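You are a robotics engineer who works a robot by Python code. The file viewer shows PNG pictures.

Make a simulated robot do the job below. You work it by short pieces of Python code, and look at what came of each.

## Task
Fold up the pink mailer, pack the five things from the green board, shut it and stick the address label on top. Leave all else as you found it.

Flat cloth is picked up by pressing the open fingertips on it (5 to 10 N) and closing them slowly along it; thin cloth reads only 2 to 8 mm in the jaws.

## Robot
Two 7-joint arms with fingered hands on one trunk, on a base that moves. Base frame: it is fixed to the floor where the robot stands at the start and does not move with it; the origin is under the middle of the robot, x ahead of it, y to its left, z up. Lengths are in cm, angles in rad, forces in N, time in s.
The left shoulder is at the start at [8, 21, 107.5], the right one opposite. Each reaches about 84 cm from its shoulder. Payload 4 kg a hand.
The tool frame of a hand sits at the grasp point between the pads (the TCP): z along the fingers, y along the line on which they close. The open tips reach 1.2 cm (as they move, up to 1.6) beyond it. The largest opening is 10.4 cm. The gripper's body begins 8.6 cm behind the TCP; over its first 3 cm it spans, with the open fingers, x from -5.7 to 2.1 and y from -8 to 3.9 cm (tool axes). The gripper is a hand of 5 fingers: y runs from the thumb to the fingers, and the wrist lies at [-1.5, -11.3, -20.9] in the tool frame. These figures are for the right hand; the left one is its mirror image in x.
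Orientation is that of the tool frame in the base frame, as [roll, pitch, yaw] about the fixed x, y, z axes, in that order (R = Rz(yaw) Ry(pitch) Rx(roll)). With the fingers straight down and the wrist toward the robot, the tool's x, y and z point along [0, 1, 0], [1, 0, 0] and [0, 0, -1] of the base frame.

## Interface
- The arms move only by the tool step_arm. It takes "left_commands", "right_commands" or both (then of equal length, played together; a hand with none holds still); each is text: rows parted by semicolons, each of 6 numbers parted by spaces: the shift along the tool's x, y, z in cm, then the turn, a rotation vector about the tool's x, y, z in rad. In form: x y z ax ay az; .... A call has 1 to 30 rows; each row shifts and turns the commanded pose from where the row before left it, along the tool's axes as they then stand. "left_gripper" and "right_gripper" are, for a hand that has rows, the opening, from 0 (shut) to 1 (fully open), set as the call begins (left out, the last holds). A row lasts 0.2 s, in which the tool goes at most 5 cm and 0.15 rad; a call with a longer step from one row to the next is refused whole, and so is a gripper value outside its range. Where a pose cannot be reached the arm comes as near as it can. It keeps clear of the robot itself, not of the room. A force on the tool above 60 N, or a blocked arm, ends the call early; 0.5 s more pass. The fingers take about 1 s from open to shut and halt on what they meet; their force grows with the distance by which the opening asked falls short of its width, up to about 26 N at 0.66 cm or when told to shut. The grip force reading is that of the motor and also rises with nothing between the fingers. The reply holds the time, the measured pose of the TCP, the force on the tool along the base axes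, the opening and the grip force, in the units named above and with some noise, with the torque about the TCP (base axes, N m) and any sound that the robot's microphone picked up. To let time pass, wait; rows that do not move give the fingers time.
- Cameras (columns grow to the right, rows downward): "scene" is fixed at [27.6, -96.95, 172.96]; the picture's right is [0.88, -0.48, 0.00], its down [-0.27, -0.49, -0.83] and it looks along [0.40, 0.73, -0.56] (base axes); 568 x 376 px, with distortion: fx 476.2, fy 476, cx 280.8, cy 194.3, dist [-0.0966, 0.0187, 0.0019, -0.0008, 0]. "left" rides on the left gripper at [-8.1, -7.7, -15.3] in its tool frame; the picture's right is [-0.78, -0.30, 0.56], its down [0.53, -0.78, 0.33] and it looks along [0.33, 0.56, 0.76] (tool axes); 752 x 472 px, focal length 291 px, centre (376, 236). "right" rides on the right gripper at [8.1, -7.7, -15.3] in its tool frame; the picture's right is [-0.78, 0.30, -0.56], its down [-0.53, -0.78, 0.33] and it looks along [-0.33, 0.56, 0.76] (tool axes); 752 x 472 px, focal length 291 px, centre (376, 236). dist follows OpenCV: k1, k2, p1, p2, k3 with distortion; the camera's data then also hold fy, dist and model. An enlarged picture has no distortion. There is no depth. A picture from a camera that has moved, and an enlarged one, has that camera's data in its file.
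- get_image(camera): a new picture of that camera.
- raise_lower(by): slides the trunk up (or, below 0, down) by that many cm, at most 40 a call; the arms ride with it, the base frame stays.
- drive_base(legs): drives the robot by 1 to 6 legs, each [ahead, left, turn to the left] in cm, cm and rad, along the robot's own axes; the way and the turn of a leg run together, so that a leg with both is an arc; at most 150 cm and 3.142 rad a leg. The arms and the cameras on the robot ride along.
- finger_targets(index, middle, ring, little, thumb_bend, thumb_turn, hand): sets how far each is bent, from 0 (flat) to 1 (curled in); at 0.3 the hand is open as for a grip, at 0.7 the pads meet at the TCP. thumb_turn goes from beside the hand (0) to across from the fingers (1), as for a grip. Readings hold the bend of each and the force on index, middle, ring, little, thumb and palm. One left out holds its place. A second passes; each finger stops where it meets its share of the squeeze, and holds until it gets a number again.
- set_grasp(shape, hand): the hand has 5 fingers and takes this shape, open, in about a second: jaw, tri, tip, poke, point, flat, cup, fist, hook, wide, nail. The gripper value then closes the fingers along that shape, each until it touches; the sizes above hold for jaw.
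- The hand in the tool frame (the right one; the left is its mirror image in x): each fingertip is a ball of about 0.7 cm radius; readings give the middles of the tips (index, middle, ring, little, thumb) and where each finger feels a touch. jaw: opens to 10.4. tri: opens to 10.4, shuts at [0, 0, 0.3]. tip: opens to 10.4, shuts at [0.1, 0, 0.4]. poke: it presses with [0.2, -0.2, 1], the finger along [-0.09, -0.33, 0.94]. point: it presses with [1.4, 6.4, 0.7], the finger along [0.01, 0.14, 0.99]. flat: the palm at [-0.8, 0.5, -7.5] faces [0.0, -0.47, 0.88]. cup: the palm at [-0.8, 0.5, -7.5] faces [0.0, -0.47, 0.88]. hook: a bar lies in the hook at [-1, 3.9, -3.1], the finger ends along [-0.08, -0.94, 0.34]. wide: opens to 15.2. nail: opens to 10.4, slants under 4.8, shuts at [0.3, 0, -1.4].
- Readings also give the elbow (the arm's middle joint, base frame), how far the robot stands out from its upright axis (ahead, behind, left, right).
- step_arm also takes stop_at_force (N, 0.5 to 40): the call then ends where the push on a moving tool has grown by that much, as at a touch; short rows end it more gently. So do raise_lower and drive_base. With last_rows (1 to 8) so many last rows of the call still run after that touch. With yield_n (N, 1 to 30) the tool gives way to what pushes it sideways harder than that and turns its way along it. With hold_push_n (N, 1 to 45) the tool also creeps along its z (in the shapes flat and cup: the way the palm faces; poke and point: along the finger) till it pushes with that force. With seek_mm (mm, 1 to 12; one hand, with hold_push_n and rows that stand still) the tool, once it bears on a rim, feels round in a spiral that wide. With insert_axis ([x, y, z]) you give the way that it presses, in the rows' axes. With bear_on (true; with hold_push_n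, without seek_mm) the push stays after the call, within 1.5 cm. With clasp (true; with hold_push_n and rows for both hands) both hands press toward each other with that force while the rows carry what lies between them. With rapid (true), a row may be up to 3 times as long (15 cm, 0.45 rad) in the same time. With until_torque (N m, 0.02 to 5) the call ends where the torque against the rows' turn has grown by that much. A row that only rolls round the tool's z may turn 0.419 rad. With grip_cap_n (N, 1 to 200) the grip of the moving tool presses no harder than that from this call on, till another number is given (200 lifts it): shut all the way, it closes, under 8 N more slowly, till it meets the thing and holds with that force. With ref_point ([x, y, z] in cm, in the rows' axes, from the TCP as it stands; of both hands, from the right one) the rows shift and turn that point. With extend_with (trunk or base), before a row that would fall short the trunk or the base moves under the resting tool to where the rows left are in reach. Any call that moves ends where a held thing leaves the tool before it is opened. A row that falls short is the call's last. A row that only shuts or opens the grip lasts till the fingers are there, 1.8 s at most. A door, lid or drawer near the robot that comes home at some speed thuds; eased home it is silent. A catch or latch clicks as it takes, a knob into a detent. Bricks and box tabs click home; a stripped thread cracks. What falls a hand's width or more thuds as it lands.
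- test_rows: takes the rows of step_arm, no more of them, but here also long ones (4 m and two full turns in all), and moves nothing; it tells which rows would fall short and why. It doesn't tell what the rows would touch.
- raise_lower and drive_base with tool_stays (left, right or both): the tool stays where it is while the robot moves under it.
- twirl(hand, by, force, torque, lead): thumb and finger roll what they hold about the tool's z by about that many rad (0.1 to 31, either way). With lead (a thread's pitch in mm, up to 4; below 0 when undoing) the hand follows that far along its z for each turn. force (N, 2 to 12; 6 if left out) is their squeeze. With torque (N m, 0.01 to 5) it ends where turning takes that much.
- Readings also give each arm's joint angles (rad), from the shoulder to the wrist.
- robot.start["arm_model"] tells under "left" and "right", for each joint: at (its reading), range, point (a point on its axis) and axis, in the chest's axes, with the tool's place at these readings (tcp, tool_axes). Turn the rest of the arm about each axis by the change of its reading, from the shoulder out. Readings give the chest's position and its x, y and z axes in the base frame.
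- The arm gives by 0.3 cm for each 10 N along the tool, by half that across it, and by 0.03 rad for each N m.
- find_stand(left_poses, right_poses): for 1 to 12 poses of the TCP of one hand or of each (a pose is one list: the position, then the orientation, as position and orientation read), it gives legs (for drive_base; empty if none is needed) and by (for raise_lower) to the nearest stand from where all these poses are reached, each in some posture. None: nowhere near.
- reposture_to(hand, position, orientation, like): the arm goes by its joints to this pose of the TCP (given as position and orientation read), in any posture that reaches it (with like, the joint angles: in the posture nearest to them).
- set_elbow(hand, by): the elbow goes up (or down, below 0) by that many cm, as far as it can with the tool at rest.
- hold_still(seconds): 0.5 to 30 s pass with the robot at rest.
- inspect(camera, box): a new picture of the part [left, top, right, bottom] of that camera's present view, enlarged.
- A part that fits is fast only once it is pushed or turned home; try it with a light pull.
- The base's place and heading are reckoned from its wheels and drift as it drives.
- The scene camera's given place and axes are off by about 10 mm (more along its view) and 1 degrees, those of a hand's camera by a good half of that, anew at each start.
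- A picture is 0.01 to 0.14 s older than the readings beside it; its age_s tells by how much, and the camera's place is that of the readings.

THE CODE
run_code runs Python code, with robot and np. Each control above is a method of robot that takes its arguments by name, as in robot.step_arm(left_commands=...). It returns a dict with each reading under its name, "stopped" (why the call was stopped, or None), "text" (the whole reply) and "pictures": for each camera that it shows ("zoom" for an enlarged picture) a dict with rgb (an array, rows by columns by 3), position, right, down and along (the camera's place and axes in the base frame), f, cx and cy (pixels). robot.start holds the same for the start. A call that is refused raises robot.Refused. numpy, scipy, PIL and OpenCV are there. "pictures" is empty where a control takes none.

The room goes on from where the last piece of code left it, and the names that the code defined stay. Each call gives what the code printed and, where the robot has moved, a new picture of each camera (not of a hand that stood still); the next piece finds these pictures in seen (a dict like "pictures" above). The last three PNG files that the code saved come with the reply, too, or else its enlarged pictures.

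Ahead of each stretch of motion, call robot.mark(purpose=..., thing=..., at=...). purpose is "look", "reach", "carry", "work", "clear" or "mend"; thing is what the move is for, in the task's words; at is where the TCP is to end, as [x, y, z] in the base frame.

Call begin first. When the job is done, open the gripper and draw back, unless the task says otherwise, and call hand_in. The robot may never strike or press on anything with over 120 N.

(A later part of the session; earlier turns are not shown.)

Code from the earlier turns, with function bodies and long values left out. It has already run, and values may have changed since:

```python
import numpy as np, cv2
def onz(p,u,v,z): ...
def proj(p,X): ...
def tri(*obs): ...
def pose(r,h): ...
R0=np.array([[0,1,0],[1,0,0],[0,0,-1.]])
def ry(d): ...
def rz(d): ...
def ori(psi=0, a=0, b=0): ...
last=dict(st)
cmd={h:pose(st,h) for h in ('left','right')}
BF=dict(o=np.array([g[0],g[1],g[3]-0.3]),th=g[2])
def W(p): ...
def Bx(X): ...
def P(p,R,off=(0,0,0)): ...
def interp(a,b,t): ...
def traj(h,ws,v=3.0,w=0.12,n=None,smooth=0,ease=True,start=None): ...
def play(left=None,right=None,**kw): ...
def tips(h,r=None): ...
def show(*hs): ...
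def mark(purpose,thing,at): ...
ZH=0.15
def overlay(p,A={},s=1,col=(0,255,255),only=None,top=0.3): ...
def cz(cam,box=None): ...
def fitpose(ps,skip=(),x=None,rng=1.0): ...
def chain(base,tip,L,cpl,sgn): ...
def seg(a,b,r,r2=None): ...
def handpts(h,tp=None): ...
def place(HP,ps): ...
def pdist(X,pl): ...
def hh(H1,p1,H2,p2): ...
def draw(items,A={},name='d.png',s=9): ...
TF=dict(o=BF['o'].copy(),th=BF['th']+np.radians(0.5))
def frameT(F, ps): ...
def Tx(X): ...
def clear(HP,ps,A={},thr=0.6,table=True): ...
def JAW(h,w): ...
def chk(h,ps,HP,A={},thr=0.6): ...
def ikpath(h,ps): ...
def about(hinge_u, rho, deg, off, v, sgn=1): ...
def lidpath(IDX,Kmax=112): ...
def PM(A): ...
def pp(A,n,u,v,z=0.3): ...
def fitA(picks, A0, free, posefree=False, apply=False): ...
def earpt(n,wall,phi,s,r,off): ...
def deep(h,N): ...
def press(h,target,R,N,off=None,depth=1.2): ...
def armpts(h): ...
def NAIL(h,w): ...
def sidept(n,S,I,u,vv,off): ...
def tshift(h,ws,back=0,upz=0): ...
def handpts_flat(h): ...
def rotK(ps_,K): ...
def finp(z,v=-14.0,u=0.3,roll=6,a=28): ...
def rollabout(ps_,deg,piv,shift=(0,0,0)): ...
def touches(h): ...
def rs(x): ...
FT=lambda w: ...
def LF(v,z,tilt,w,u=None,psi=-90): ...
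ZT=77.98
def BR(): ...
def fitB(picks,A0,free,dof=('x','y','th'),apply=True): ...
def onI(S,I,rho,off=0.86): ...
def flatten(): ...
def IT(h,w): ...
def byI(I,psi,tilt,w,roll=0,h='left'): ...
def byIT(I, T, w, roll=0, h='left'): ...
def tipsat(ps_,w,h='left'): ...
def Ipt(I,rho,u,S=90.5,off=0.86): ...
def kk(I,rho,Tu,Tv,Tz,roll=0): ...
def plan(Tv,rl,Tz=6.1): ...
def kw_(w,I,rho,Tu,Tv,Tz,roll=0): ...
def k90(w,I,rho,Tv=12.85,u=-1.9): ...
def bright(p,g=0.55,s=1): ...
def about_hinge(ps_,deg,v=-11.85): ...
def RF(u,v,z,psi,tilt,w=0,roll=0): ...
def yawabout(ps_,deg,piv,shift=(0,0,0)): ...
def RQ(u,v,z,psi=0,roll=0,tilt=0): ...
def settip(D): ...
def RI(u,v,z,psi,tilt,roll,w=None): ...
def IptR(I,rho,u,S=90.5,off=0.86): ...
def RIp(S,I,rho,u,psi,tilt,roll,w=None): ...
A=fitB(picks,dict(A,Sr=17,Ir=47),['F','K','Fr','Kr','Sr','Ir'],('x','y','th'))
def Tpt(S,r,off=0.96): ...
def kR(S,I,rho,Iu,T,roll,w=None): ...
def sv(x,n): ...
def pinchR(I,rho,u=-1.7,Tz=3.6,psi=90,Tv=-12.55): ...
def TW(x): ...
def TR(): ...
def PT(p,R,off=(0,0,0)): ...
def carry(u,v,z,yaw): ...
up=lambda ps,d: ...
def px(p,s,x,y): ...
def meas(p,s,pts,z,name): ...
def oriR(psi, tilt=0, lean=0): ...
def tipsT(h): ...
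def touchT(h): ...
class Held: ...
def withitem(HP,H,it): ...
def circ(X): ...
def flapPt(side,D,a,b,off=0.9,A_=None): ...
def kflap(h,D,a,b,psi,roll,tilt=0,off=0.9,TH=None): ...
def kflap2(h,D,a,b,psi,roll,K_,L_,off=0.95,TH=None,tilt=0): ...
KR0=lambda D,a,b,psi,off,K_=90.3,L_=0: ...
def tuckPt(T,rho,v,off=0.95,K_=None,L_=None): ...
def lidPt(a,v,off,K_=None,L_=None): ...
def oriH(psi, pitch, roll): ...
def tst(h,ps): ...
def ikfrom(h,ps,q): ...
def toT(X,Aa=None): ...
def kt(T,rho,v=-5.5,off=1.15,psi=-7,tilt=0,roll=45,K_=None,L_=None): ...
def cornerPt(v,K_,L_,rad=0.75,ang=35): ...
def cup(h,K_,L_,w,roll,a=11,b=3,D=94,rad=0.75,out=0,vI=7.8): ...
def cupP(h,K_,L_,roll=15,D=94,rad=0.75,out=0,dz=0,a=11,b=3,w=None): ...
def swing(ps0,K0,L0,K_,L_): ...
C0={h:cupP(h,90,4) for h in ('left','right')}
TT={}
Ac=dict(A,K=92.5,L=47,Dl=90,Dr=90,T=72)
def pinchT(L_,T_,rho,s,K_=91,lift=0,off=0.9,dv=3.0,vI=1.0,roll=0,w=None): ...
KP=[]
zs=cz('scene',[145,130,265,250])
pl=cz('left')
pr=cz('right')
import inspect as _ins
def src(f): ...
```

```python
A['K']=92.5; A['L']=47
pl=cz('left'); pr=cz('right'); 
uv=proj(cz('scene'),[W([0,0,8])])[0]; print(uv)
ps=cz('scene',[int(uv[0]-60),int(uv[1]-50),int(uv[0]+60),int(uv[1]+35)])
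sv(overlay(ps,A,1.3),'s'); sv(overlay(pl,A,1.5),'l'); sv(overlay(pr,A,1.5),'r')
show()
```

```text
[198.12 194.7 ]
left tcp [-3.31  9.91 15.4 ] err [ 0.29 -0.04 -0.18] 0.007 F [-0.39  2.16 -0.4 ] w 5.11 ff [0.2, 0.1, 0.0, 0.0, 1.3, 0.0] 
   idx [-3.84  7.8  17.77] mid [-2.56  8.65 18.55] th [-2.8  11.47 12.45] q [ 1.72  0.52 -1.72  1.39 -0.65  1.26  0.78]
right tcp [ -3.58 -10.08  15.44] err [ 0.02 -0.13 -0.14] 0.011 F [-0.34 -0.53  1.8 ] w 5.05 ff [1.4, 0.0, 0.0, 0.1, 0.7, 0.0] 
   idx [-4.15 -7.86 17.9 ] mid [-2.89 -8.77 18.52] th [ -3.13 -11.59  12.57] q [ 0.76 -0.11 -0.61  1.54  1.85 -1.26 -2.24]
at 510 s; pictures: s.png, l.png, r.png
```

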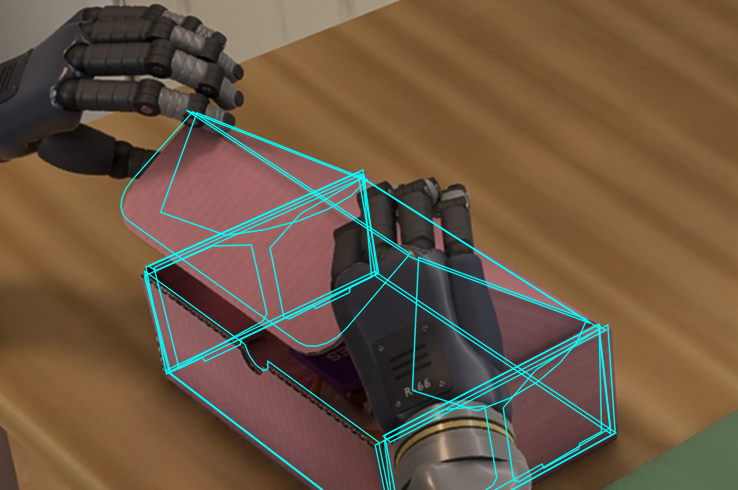

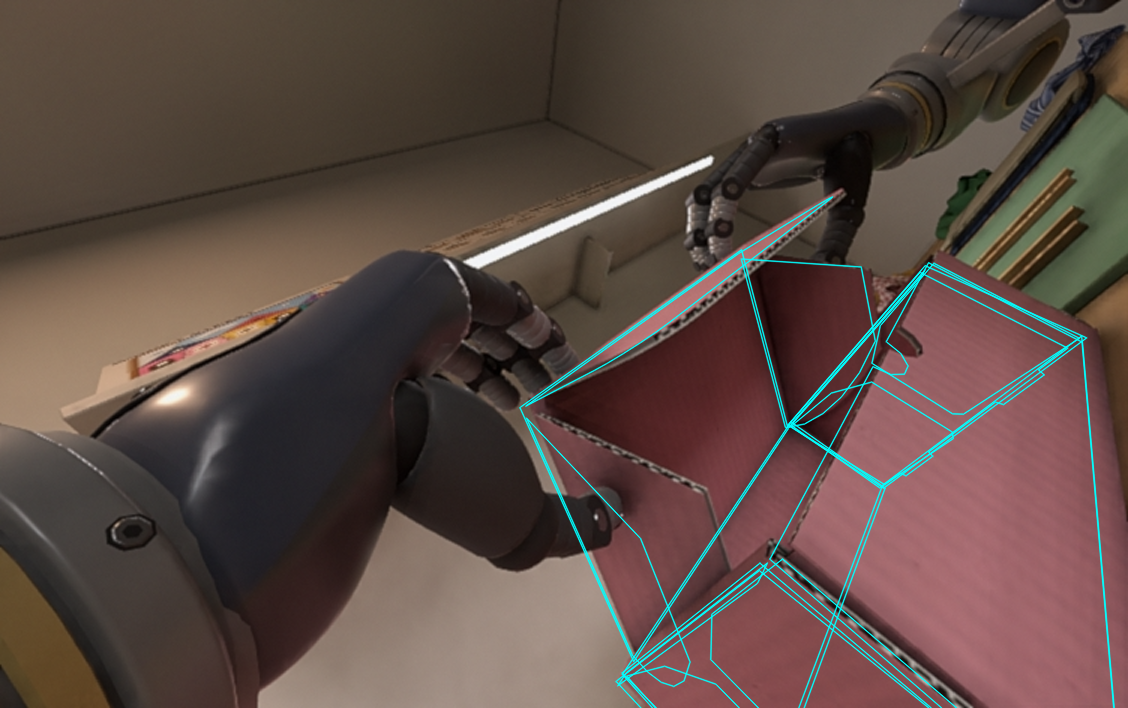

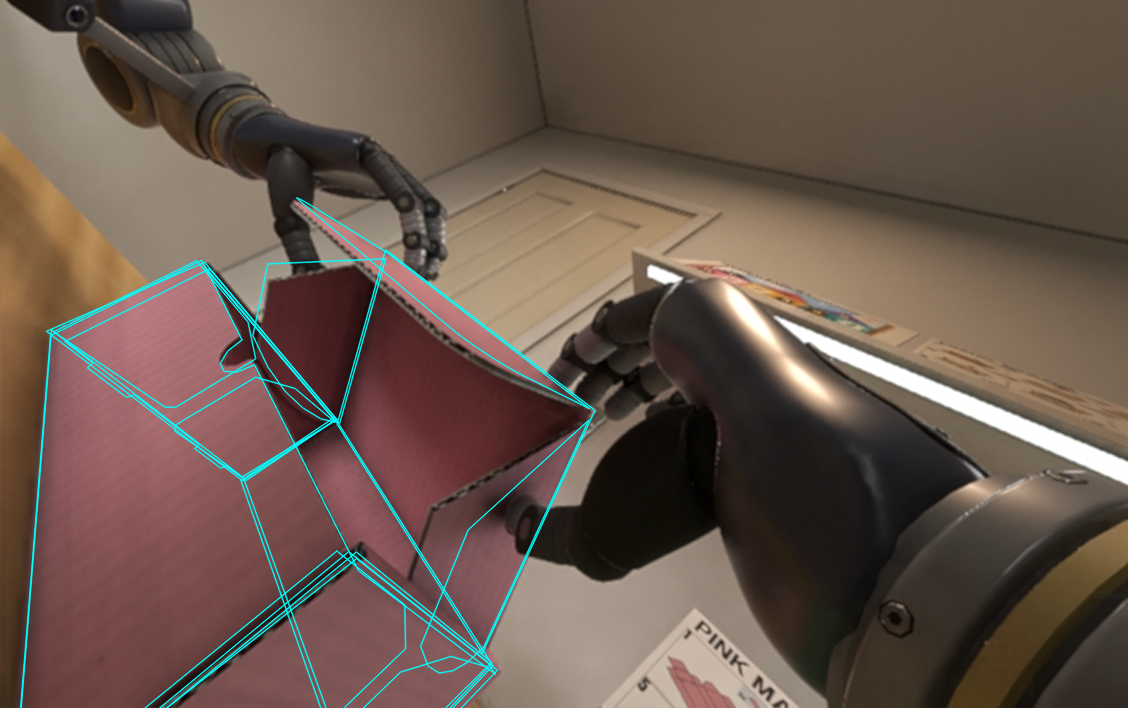

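```python
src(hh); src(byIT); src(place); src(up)
np.set_printoptions(precision=2,suppress=True)
for h in ('left','right'):
    p,R=pose(last,h); print(h,Bx(p),'\n',(BR().T@R).T, '\n', np.array(last[h+'_fingertips']))
for k in KP: print(Bx(k[0][0]),(BR().T@k[0][1]).T.ravel(),k[1])
print(pp(A,'T',30.16,0,ZH),pp(A,'T',37.26,0,ZH))
```

```text
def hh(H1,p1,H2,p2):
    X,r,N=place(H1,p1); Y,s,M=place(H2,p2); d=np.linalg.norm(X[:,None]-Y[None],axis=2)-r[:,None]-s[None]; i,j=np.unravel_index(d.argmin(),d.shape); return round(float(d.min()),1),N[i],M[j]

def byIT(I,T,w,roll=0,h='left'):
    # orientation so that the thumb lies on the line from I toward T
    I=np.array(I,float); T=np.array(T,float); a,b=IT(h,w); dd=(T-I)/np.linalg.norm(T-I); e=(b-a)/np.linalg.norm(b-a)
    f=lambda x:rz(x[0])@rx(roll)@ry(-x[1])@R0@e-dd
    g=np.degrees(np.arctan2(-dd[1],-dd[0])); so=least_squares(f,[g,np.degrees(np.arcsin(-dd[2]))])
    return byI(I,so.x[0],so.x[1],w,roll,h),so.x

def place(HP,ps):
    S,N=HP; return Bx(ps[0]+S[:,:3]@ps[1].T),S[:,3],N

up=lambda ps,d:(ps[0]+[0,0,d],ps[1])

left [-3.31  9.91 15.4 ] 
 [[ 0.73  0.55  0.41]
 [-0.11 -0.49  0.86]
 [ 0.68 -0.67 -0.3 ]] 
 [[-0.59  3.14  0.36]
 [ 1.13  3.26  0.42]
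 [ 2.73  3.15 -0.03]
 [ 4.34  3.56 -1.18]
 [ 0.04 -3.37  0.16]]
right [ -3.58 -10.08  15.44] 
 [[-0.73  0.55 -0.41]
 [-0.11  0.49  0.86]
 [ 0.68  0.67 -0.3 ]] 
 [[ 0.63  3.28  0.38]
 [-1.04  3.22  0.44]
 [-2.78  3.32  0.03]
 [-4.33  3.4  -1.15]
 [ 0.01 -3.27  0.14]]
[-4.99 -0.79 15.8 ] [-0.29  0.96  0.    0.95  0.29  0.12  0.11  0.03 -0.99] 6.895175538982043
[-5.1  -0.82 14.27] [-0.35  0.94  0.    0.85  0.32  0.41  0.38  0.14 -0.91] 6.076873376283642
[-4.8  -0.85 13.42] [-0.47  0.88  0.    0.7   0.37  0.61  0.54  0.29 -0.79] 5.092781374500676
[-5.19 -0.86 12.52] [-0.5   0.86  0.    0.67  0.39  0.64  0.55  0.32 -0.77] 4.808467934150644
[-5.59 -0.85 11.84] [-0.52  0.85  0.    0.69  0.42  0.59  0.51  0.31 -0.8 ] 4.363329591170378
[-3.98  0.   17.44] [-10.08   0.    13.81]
at 510 s; pictures: none, as the robot has not moved
```

```python
print(touches('left'),touches('right'))
cmd['right']=pose(last,'right'); cL=cmd['left']
p0,R_0=cmd['right']; Aa=dict(A,K=92.5,L=47.5,T=72)
G,wG,_,_=pinchT(47.5,72,5.3,3.0,K_=92.5,lift=0.25); print(wG,Bx(G[0]))
def mixR(a,b,t): return interp((np.zeros(3),a),(np.zeros(3),b),t)[1]
ws=[(W(Bx(p0)+[-0.2,-1.3,1.2]),R_0),(W([-5.0,-12.3,20.8]),mixR(R_0,G[1],0.2)),(W([-5.5,-8.0,22.0]),mixR(R_0,G[1],0.55)),(W(Bx(G[0])+[-0.3,-1.2,4.0]),mixR(R_0,G[1],0.92)),(W(Bx(G[0])+[0,0,1.5]),G[1]),G]
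pr_=traj('right',ws,v=2.2,w=0.13,smooth=2); print(len(pr_))
HR=handpts('right',JAW('right',wG)); HL=handpts('left')
for i,q in enumerate(pr_):
    w_=min(wG,5+i*0.6); H=handpts('right',JAW('right',w_))
    print(i,Bx(q[0]),clear(H,q,Aa,0.8),hh(H,q,HL,cL))
print(tst('right',pr_)); ikpath('right',pr_+[k[0] for k in KP])
```

```text
[None, None, None, None, array([-2.72, 10.71, 12.49])] [array([-4.38, -7.84, 17.37]), None, None, None, array([ -3.14, -10.85,  12.39])]
7.167311151148071 [-5.04 -0.79 16.22]
15
0 [ -3.72 -10.87  16.21] {'L-idxtip': 0.4, 'T-idxtip': 0.4, 'Dr-thtip': -0.1} (15.1, np.str_('idxtip'), np.str_('idxtip'))
1 [ -4.17 -11.67  17.96] {} (15.8, np.str_('idxtip'), np.str_('idxtip'))
2 [ -4.67 -12.05  19.67] {} (16.4, np.str_('idxtip'), np.str_('idxtip'))
3 [ -5.02 -11.89  20.83] {} (16.4, np.str_('idxtip'), np.str_('idxtip'))
4 [ -5.16 -10.94  21.18] {} (15.5, np.str_('idxtip'), np.str_('idxtip'))
5 [-5.28 -9.93 21.46] {} (14.6, np.str_('idxtip'), np.str_('idxtip'))
6 [-5.39 -8.91 21.74] {} (13.7, np.str_('idxtip'), np.str_('idxtip'))
7 [-5.48 -7.82 21.87] {} (12.8, np.str_('idxtip'), np.str_('idxtip'))
8 [-5.46 -6.53 21.56] {} (11.5, np.str_('idxtip'), np.str_('idxtip'))
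9 [-5.42 -5.19 21.17] {} (10.2, np.str_('idxtip'), np.str_('idxtip'))
10 [-5.39 -3.85 20.77] {} (8.9, np.str_('idxtip'), np.str_('idxtip'))
11 [-5.34 -2.51 20.29] {} (7.6, np.str_('idxtip'), np.str_('idxtip'))
12 [-5.18 -1.36 18.76] {} (6.4, np.str_('idxtip'), np.str_('idxtip'))
13 [-5.05 -0.81 17.13] {} (6.0, np.str_('idxtip'), np.str_('idxtip'))
14 [-5.04 -0.79 16.22] {'L-midtip': 0.5, 'L-idxtip': 0.2, 'T-thtip': 0.2} (5.9, np.str_('idx'), np.str_('idxtip'))
every row is in reach
right 0.7 0.8 0.7 0.6 0.5 0.4 0.4 0.3 0.4 0.4 0.5 0.4 0.3 0.3 0.4 0.4 0.6 0.7 0.7 0.7 [-0.1  -0.15 -0.54  1.89 -0.23 -0.49  0.16]
at 510 s; pictures: scene
```

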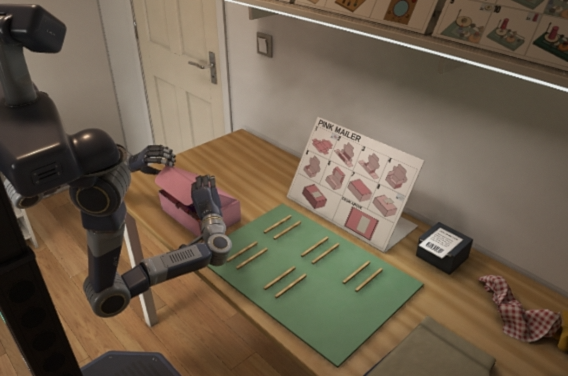

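```python
mark('reach','tuck flap of the mailer lid',G[0])
cL2=(cL[0]+BR()@[-0.15,0,-0.1],cL[1])
r=play(left=traj('left',[cL2],n=2,ease=False),right=pr_,right_gripper=wG/15.2)
show(); print(touches('left'),touches('right'))
pl=cz('left'); pr=cz('right'); ps=cz('scene',[138,140,258,235])
sv(overlay(ps,Aa,1.3),'s'); sv(overlay(pl,Aa,1.5),'l'); sv(overlay(pr,Aa,1.5),'r')
```

```text
left joints allow a turn about the tool's z of: [3.316, -2.443]|right joints allow a turn about the tool's z of: [0.698, -3.84]
left tcp [-3.44 10.04 15.38] err [ 0.31  0.09 -0.1 ] 0.005 F [0.73 0.85 1.2 ] w 5.03 ff [1.4, 0.0, 0.0, 0.0, 1.0, 0.0] 
   idx [-3.97  7.94 17.75] mid [-2.69  8.79 18.53] th [-2.84 11.42 12.41] q [ 1.73  0.52 -1.73  1.39 -0.65  1.26  0.78]
right tcp [-4.93 -0.91 16.27] err [ 0.11 -0.12  0.05] 0.005 F [ 0.07 -0.53  0.  ] w 7.48 ff [0.0, 0.0, 0.1, 0.0, 0.0, 0.0] 
   idx [-0.96  0.85 16.24] mid [-0.44 -0.69 16.34] th [-9.19 -2.15 15.48] q [-0.    0.64 -1.    1.84  0.04 -1.63  0.79]
[array([-4.32,  8.02, 17.24]), None, None, None, array([-2.82, 10.72, 12.4 ])] []
at 514 s; pictures: scene, right, s.png, l.png, r.png
```

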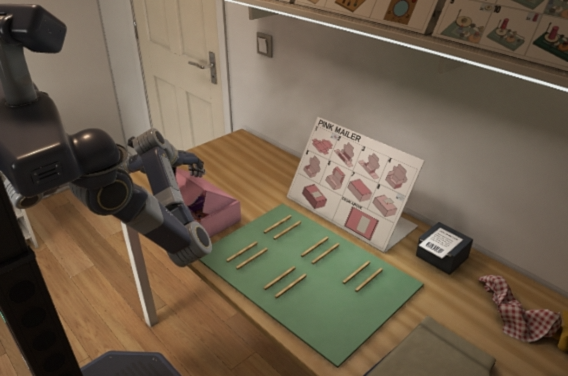

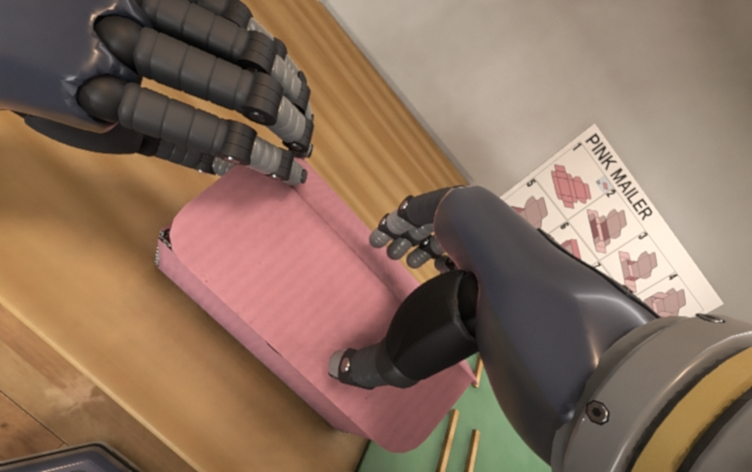

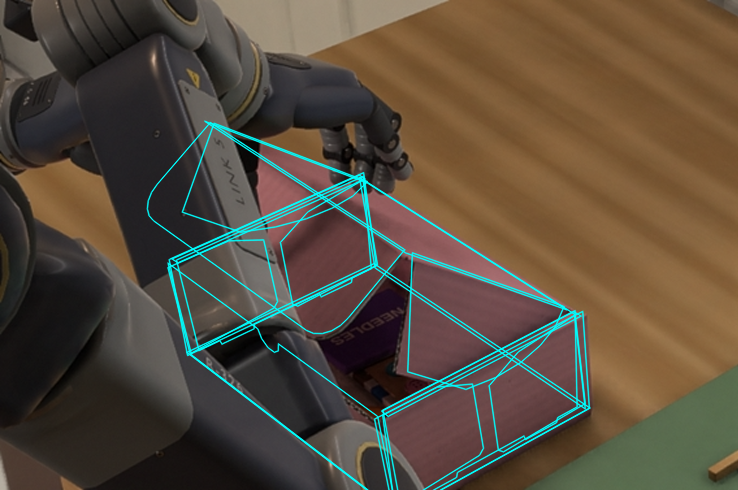

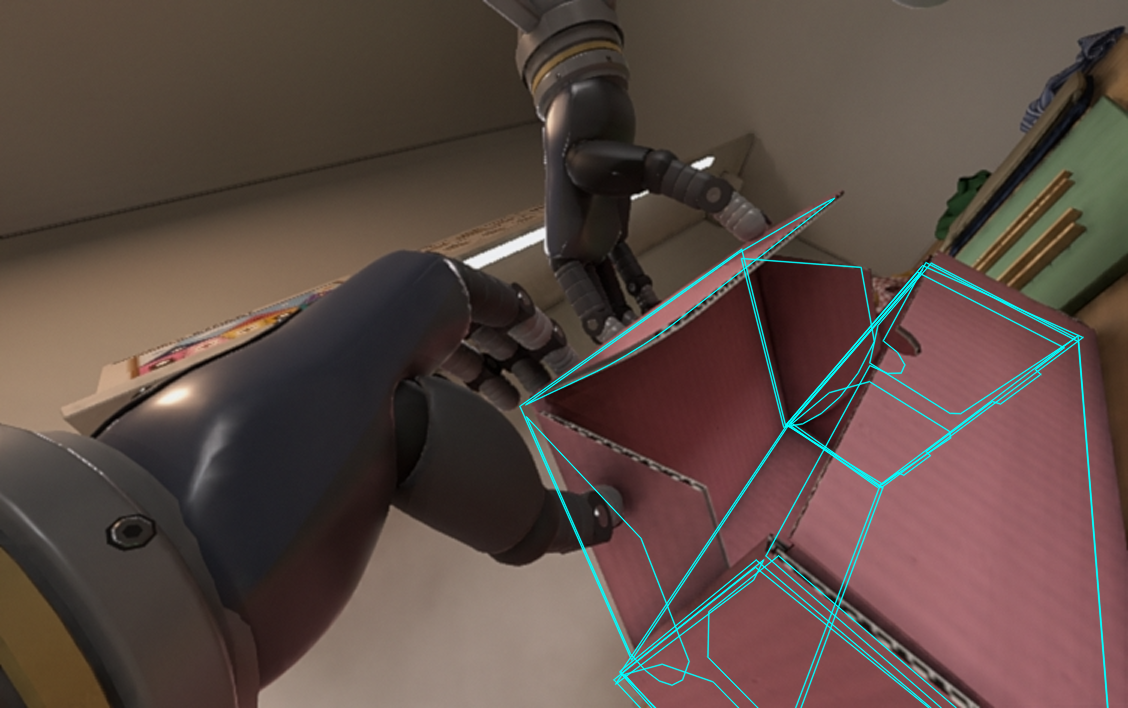

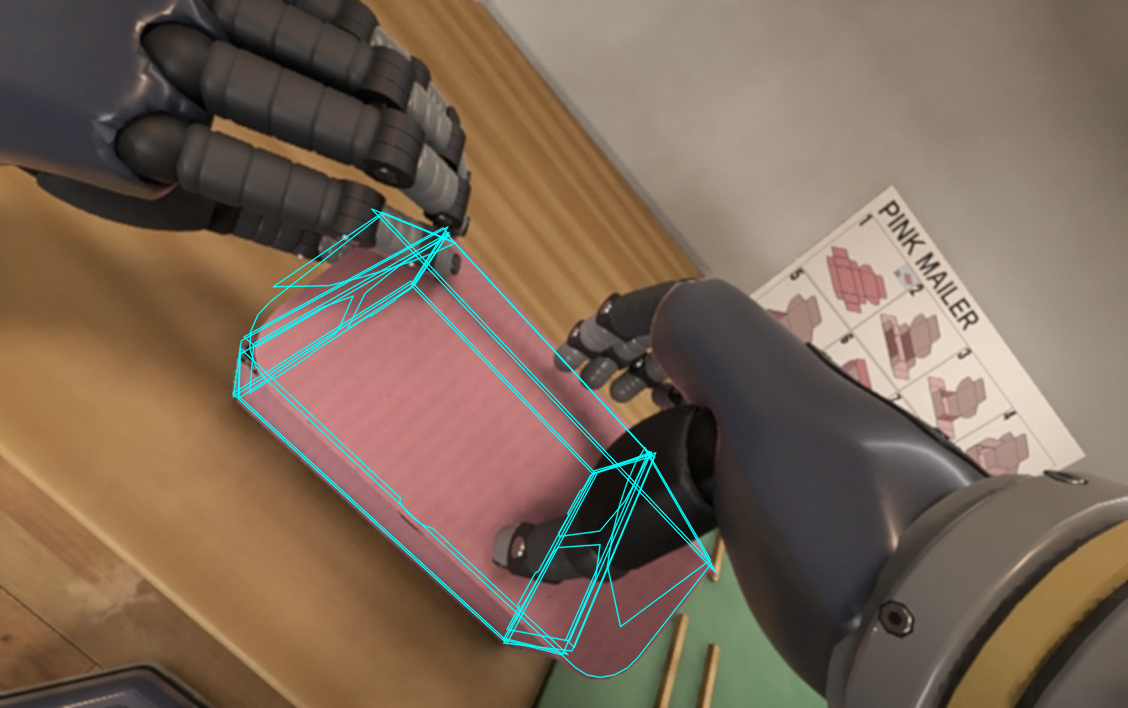

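```python
print(np.array(last['right_fingertips']),JAW('right',wG))
KEY=[(49,74,5.3,3.0),(53,92,5.2,2.7),(56,110,4.8,2.4),(61,110,4.4,2.4),(66,107,3.6,2.4)]
KP=[pinchT(*k,K_=92) for k in KEY]
for k,(q,w_,x,Aa_) in zip(KEY,KP):
    print(k,Bx(q[0]),round(w_,2),x,'tuck edge',pp(Aa_,'T',37.26,0,ZH),'th',tipsat(q,w_,'right')[4],clear(handpts('right',JAW('right',w_)),q,Aa_,0.5))
print('front top',pp(A,'F',-15.3,0,ZH))
pa=traj('right',[k[0] for k in KP],v=0.8,w=0.08); print(len(pa),tst('right',pa)); ikpath('right',pa)
```

```text
[[ 0.56  4.28  0.46]
 [-1.06  4.35  0.36]
 [-2.69  4.49  0.02]
 [-4.35  4.5  -1.25]
 [ 0.01 -4.5   0.35]] [[ 0.6   4.3   0.38]
 [-1.1   4.3   0.42]
 [-2.75  4.4   0.  ]
 [-4.3   4.5  -1.4 ]
 [ 0.   -4.35  0.28]]
(49, 74, 5.3, 3.0) [-5.09 -0.79 15.71] 6.84 [17.07  8.1 ] tuck edge [-9.98  0.   13.07] th [-9.02 -2.   14.84] {'L-midtip': 0.3, 'L-idxtip': -0.0, 'T-thtip': -0.1}
(53, 92, 5.2, 2.7) [-5.23 -0.82 14.27] 6.08 [20.57 24.27] tuck edge [-8.66  0.   10.36] th [-8.38 -2.   12.45] {'L-midtip': 0.3, 'L-idxtip': -0.0, 'T-thtip': -0.1}
(56, 110, 4.8, 2.4) [-4.94 -0.85 13.42] 5.09 [28.   37.82] tuck edge [-6.7   0.    8.73] th [-7.1  -2.   11.16] {'L-midtip': 0.4, 'L-idxtip': -0.0, 'T-thtip': -0.1}
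(61, 110, 4.4, 2.4) [-5.32 -0.86 12.52] 4.81 [30.25 39.46] tuck edge [-6.72  0.    7.49] th [-7.29 -2.   10.28] {'L-midtip': 0.3, 'L-idxtip': -0.0, 'T-thtip': -0.1}
(66, 107, 3.6, 2.4) [-5.72 -0.85 11.83] 4.36 [31.46 36.45] tuck edge [-7.01  0.    6.29] th [-7.61 -2.    9.85] {'L-midtip': 0.3, 'L-idxtip': -0.0, 'T-thtip': -0.1}
front top [-8.14  0.    7.78]
12 every row is in reach
right 0.4 0.5 0.6 0.6 0.6 0.6 0.6 0.6 0.7 0.7 0.7 0.7 [ 0.04 -0.17 -0.66  1.9  -0.2  -0.48  0.1 ]
at 514 s; pictures: scene
```

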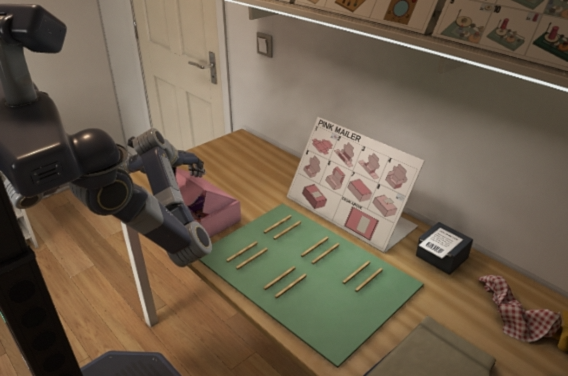

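```python
mark('work','tuck flap of the mailer lid',KP[2][0][0])
cL=cmd['left']; Lout=(cL[0]+BR()@[-0.3,4.5,1.0],cL[1])
print(tst('left',traj('left',[Lout],v=1.2)))
pa=traj('right',[KP[0][0],KP[1][0]],v=0.7,w=0.08); print(len(pa))
r=play(right=pa,left=[cL]+traj('left',[Lout],n=len(pa)-1),right_gripper=(KP[1][1]-0.1)/15.2); show(); print(touches('right'))
pl=cz('left'); sv(overlay(pl,KP[1][3],1.5,only=('L','T','F','B')),'l')
```

```text
every row is in reach
6
left joints allow a turn about the tool's z of: [3.491, -2.443]|right joints allow a turn about the tool's z of: [3.316, -4.538]
left tcp [-3.64 14.32 16.43] err [ 0.41 -0.13 -0.05] 0.006 F [0.34 0.53 0.1 ] w 4.98 ff [0.1, 0.0, 0.1, 0.1, 0.1, 0.0] 
   idx [-4.17 12.21 18.8 ] mid [-2.89 13.06 19.58] th [-3.04 15.7  13.46] q [ 1.71  0.6  -1.65  1.34 -0.59  1.34  0.81]
right tcp [-5.17 -0.87 14.29] err [ 0.06 -0.05  0.02] 0.005 F [ 1.21 -0.09  1.4 ] w 5.0 ff [1.6, 0.3, 0.0, 0.0, 1.0, 0.1] 
   idx [-2.4   0.82 15.37] mid [-2.07 -0.93 15.09] th [-8.08 -1.88 12.59] q [ 0.33  0.27 -1.29  1.95 -0.39 -1.16  0.71]
[array([-2.82,  0.88, 14.87]), None, None, None, array([-7.5 , -1.88, 12.27])]
at 516 s; pictures: scene, right, left, l.png
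```

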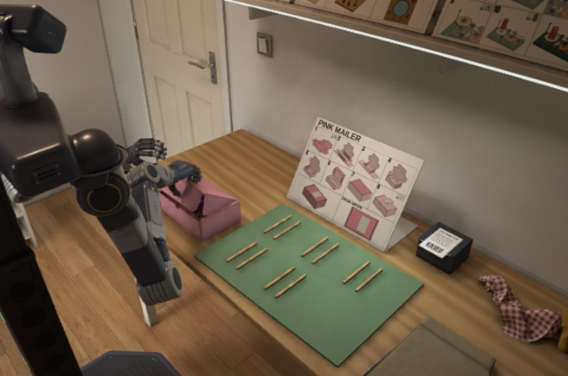

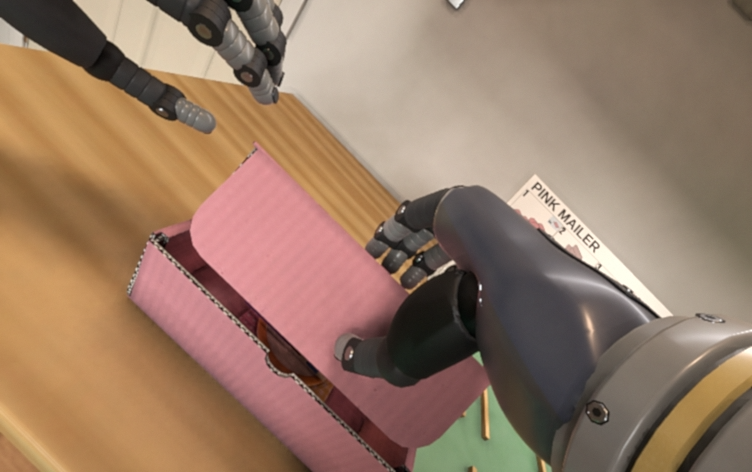

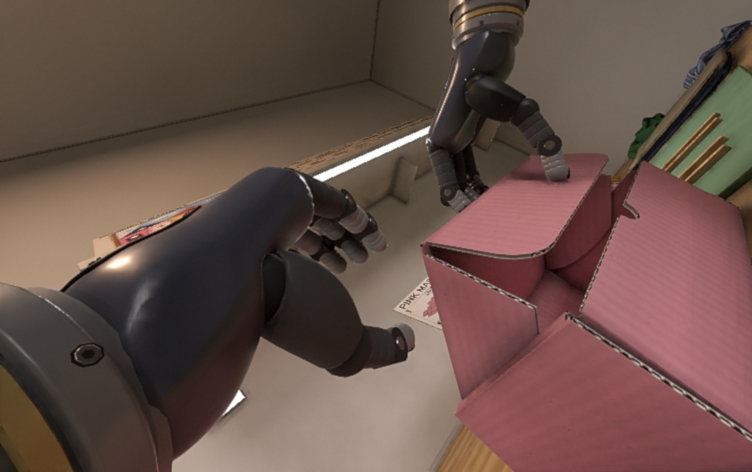

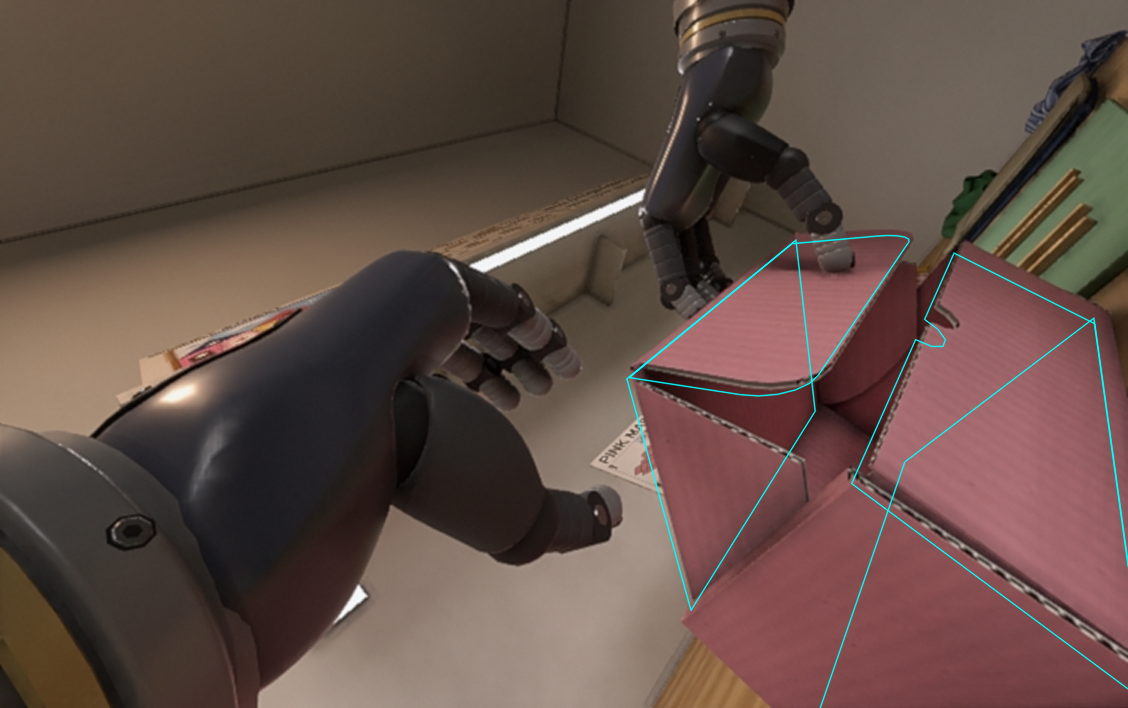

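```python
print(np.array(last['right_fingertips']))
pa=traj('right',[KP[2][0]],v=0.5,w=0.07); print(len(pa))
r=play(right=pa); show('right'); print(touches('right'))
pl=cz('left',[400,130,700,380]); sv(overlay(pl,KP[2][3],1.5,only=('L','T','F','B')),'l')
pr=cz('right'); sv(overlay(pr,KP[2][3],1.5,only=('L','T','F','B')),'r')
```

```text
[[ 0.61  3.35  0.33]
 [-1.14  2.96  0.45]
 [-2.71  2.49  0.03]
 [-4.29  2.71 -1.16]
 [ 0.07 -3.5   0.29]]
6
right joints allow a turn about the tool's z of: [0.175, -5.236]
right tcp [-4.81 -1.01 13.48] err [ 0.13 -0.16  0.06] 0.006 F [-0.97 -0.58  1.8 ] w 5.08 ff [0.8, 0.0, 0.2, 0.0, 1.4, 0.0] 
   idx [-2.7   0.81 15.1 ] mid [-1.94 -0.76 15.05] th [-7.22 -2.24 11.06] q [ 0.45 -0.24 -1.02  1.92 -0.25 -0.48  0.04]
[array([-3.05,  0.88, 14.45]), None, None, None, array([-6.6 , -2.43, 10.48])]
at 518 s; pictures: scene, right, l.png, r.png
```

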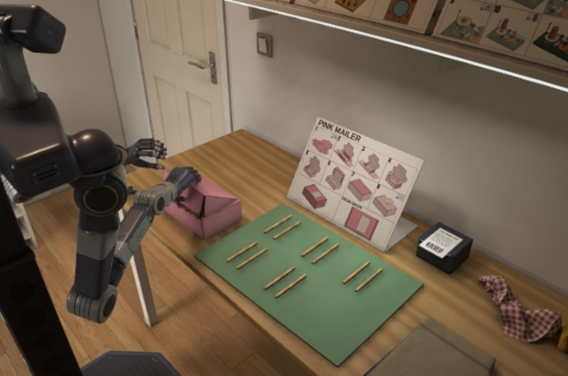

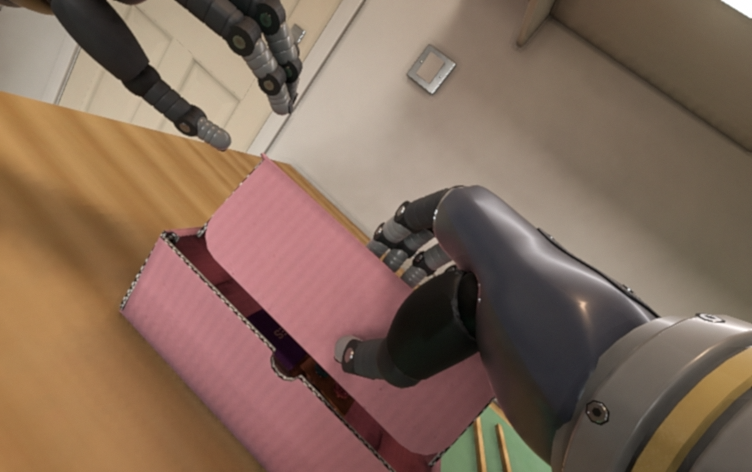

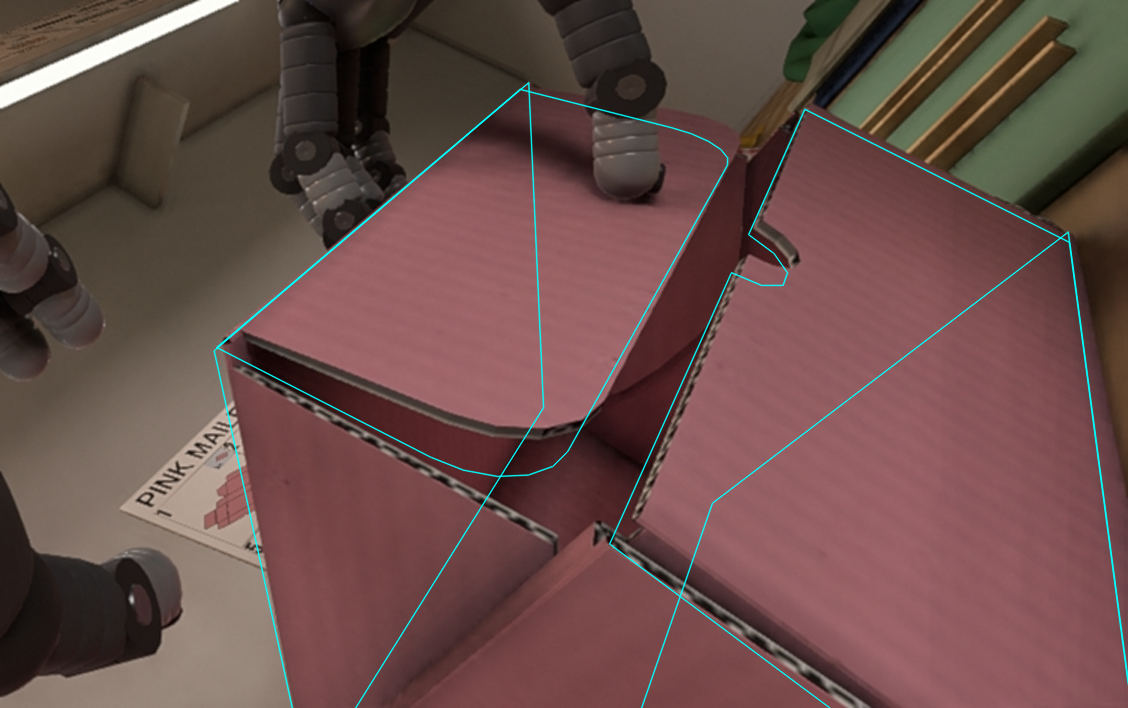

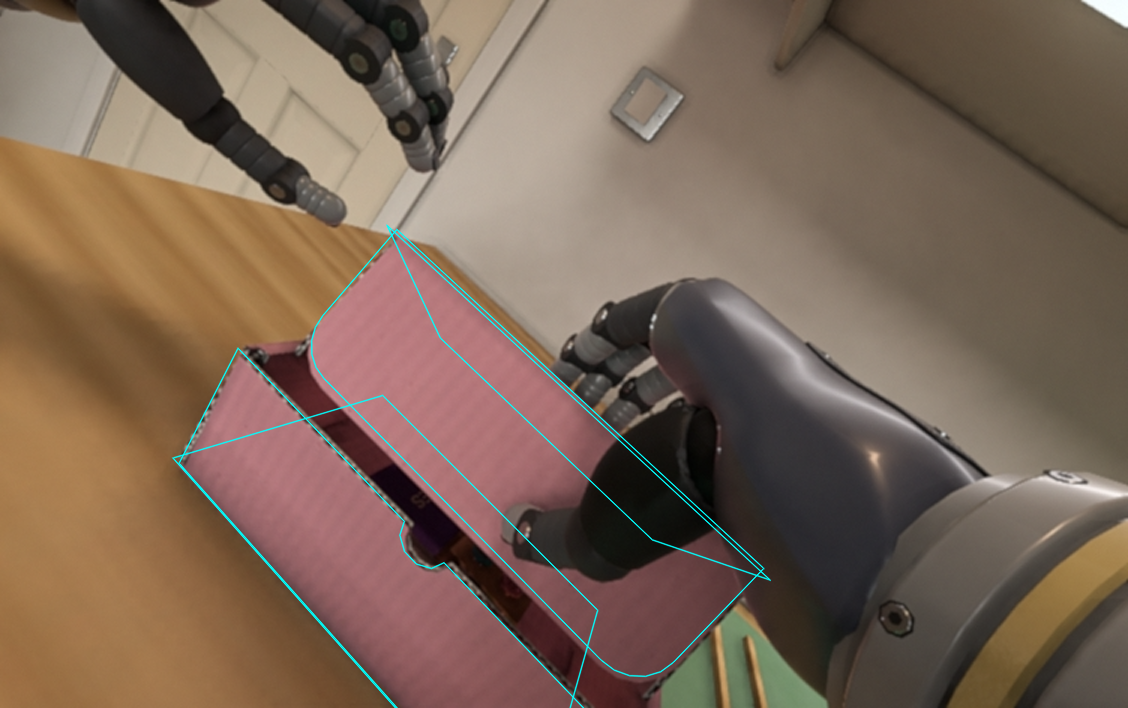

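```python
from scipy.optimize import brentq
ft=np.array(last['right_fingertips']); wn=np.linalg.norm(ft[0]-ft[4])-1.52; print(wn)
def keyw(L_,T_,rho,w_):
    s=brentq(lambda s:pinchT(L_,T_,rho,s,K_=92)[1]-w_,0.5,7); print('s',round(s,2)); return pinchT(L_,T_,rho,s,K_=92)
K2=[keyw(61,109,4.8,wn),keyw(66,106,4.2,wn),keyw(69,104,3.6,wn)]
for q,w_,x,Aa_ in K2: print(Bx(q[0]),x,'edge',pp(Aa_,'T',37.26,0,ZH),'th',tipsat(q,w_,'right')[4],clear(handpts('right'),q,Aa_,0.5))
pa=traj('right',[k[0] for k in K2],v=0.5,w=0.05); print(len(pa),tst('right',pa))
```

```text
5.274564003672348
s 2.91
s 3.57
s 4.04
[-5.17 -0.85 12.22] [27.12 37.75] edge [-6.85  0.    7.51] th [-7.42 -2.    9.91] {'L-midtip': 0.1, 'L-idxtip': -0.2, 'L-ringtip': 0.1, 'T-thtip': 0.1}
[-5.26 -0.84 11.34] [25.21 32.33] edge [-7.14  0.    6.3 ] th [-7.73 -2.    9.28] {'F-thtip': 0.5, 'L-midtip': 0.0, 'L-idxtip': -0.2, 'L-ringtip': 0.0, 'T-thtip': 0.1}
[-5.22 -0.83 10.93] [23.84 27.14] edge [-7.29  0.    5.56] th [-7.88 -2.    9.13] {'F-thtip': 0.3, 'L-midtip': -0.0, 'L-idxtip': -0.2, 'L-ringtip': 0.0, 'T-thtip': 0.1}
8 every row is in reach
at 518 s; pictures: scene
```

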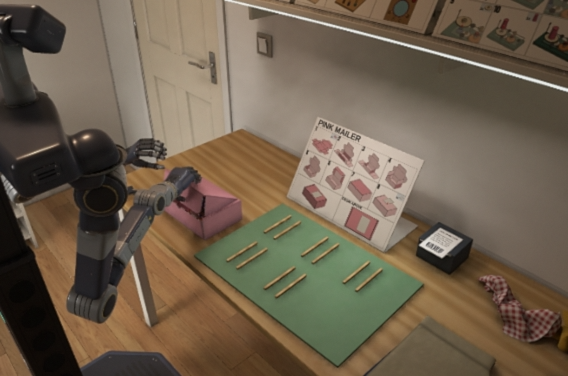

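```python
mark('work','mailer lid',K2[1][0][0])
pa=traj('right',[k[0] for k in K2[:2]],v=0.5,w=0.05)
r=play(right=pa); show('right'); print(touches('right'))
pl=cz('left',[400,130,700,380]); sv(overlay(pl,K2[1][3],1.5,only=('L','T','F','B')),'l')
pr=cz('right'); sv(overlay(pr,K2[1][3],1.5,only=('L','T','F','B')),'r')
```

```text
STOP: stopped in row 6 (right hand): the held thing left the tool; the commanded pose is now the measured one
right joints allow a turn about the tool's z of: [0.175, -5.236]|stopped in row 6 (right hand): the held thing left the tool; the commanded pose is now the measured one
right tcp [-5.15 -1.09 11.6 ] err [0. 0. 0.] 0.000 F [ 0.27 -0.17 -0.4 ] w 5.99 ff [0.1, 0.1, 0.0, 0.0, 0.3, 0.0] 
   idx [-2.23  0.83 13.33] mid [-1.62 -0.69 13.15] th [-7.86 -2.38  9.26] q [ 0.58 -0.25 -1.17  1.89 -0.38 -0.58  0.15]
[]
at 520 s; pictures: scene, right, l.png, r.png
```

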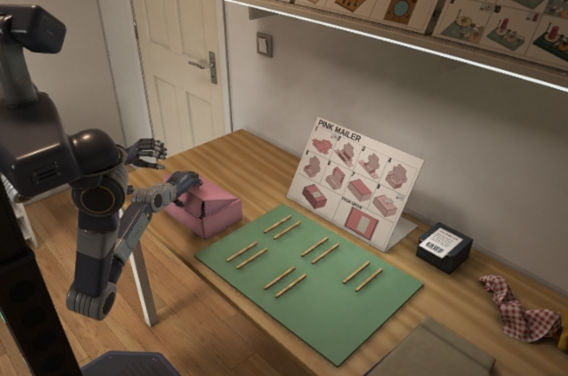

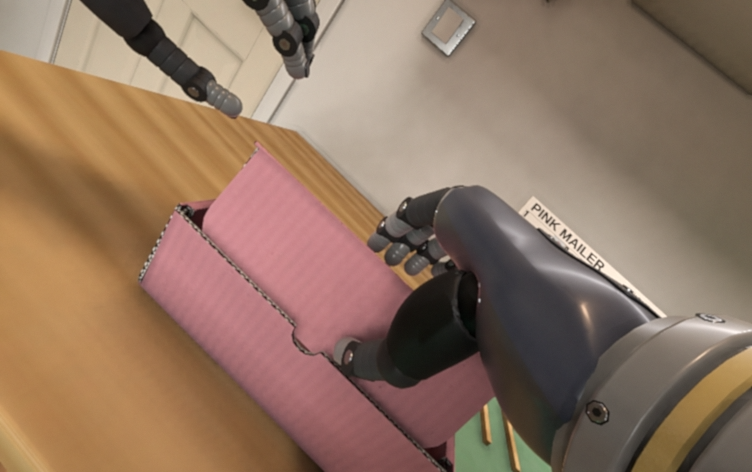

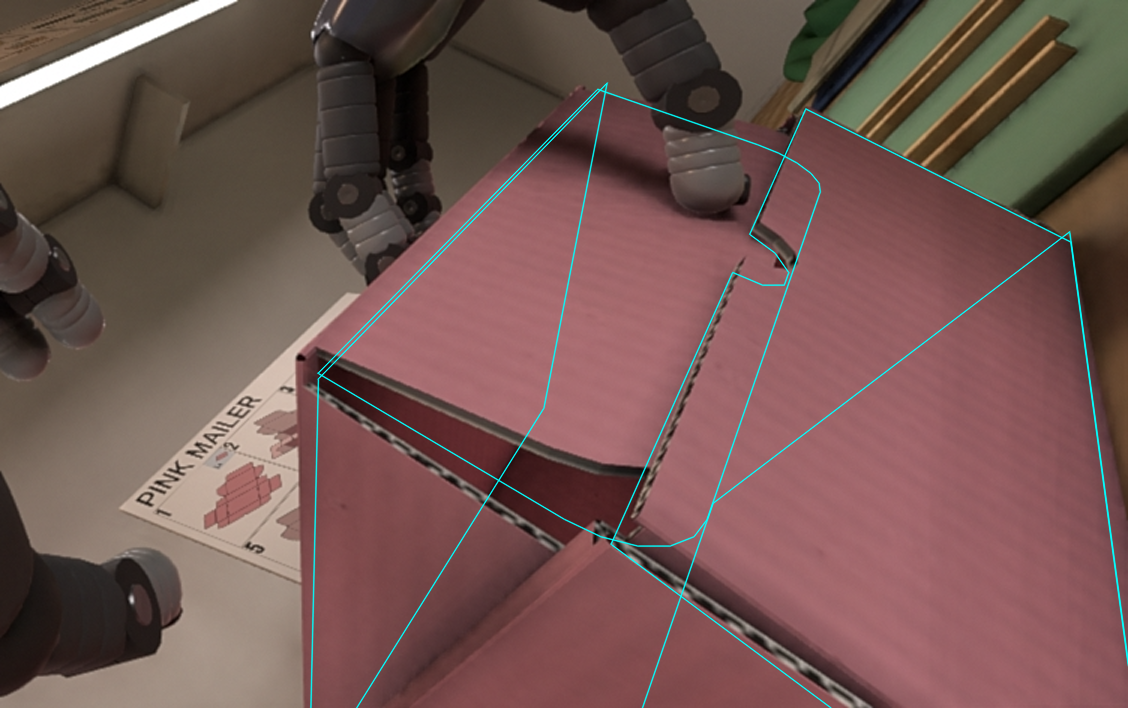

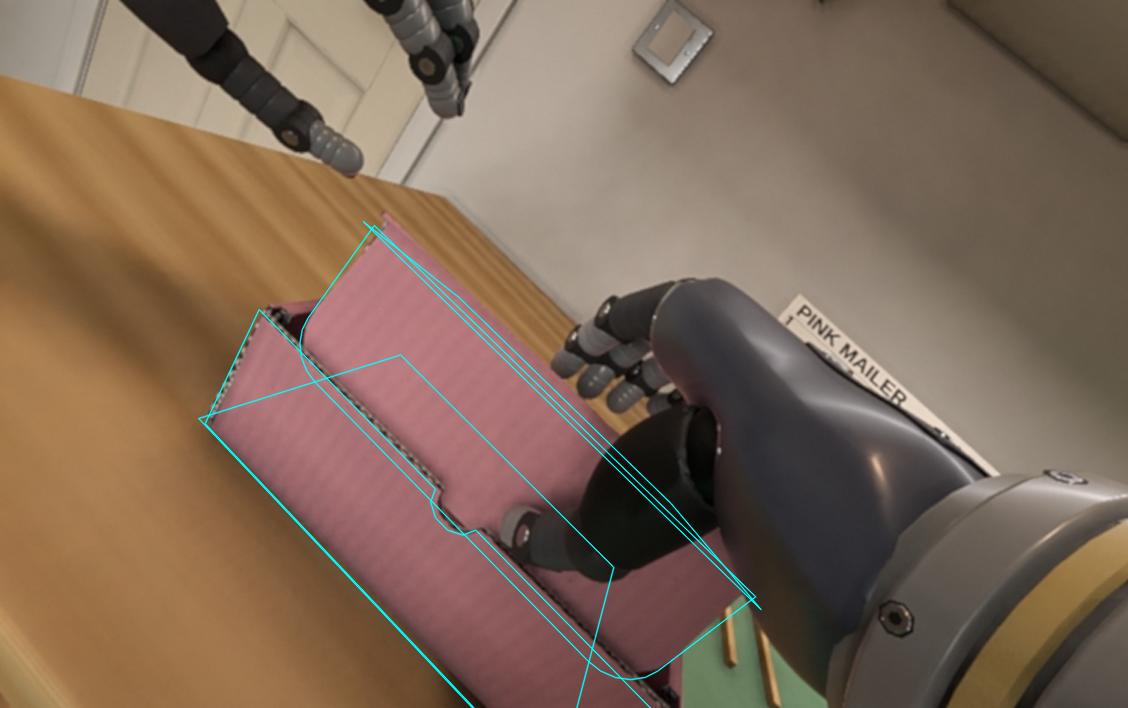

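```python
cmd['right']=pose(last,'right'); ft=np.array(last['right_fingertips']); 
def lidI(L_,tilt,s=3.7,psi=22,off=0.85,v=0.8):
    I=pp(dict(A,K=92,L=L_),'L',30.16-s,v,ZH-off)
    return P(I,rz(psi)@ry(-tilt)@R0,ft[0])
seq=[(65,27),(68,16),(74,4),(81,-4),(86,-7)]
ws=[lidI(*s_) for s_ in seq]
print(tips('right')[0])
for s_,q in zip(seq,ws):
    Aa_=dict(A,K=92,L=s_[0],T=100); t=Bx(q[0]+ft@q[1].T); print(s_,t[0],t[1],t[4],clear(handpts('right'),q,Aa_,0.5))
pa=traj('right',ws,v=0.9,w=0.09,smooth=0); print(len(pa),tst('right',pa))
```

```text
[-2.23  0.83 13.33]
(65, 27) [-2.56  0.8  12.94] [-2.05 -0.76 12.78] [-8.7  -2.22  9.53] {'L-midtip': 0.0, 'L-idxtip': -0.0, 'T-thtip': 0.4}
(68, 16) [-2.81  0.8  12.41] [-2.33 -0.77 12.28] [-9.44 -2.42 10.37] {'L-midtip': 0.0, 'L-idxtip': -0.0}
(74, 4) [-3.24  0.8  11.32] [-2.78 -0.78 11.22] [-10.11  -2.52  10.85] {'L-midtip': -0.0, 'L-idxtip': -0.0}
(81, -4) [-3.59  0.8  10.  ] [-3.14 -0.79  9.92] [-10.46  -2.51  10.59] {'L-midtip': -0.1, 'L-idxtip': -0.0, 'L-ringtip': 0.5}
(86, -7) [-3.74  0.8   9.03] [-3.29 -0.79  8.97] [-10.57  -2.5   10.02] {'L-midtip': -0.1, 'L-idxtip': -0.0, 'L-ringtip': 0.4}
10 every row is in reach
at 520 s; pictures: scene
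```

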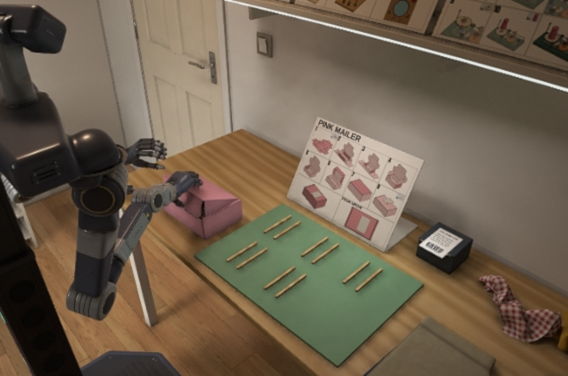

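```python
mark('work','mailer lid',ws[-1][0])
r=play(right=pa,stop_at_force=10); show('right'); print(touches('right'))
Aa=dict(A,K=92,L=86,T=92)
pl=cz('left',[400,130,752,472]); sv(overlay(pl,Aa,1.5,only=('L','F','B')),'l')
pr=cz('right'); sv(overlay(pr,Aa,1.5,only=('L','F','B')),'r')
```

```text
right joints allow a turn about the tool's z of: [1.745, -0.873]
right tcp [-7.02 -0.93 10.  ] err [0.02 0.14 0.09] 0.010 F [ 0.92 -0.43  1.5 ] w 5.85 ff [0.3, 1.8, 0.1, 0.0, 0.0, 0.1] 
   idx [-4.06  0.87  9.17] mid [-3.26 -0.66  9.08] th [-10.55  -2.35  10.08] q [ 1.59 -0.71 -1.95  1.71 -0.59 -1.4  -0.19]
[array([-4.08,  1.3 ,  8.43]), array([-3.54, -0.36,  8.46]), None, None, None]
at 522 s; pictures: scene, right, l.png, r.png
```

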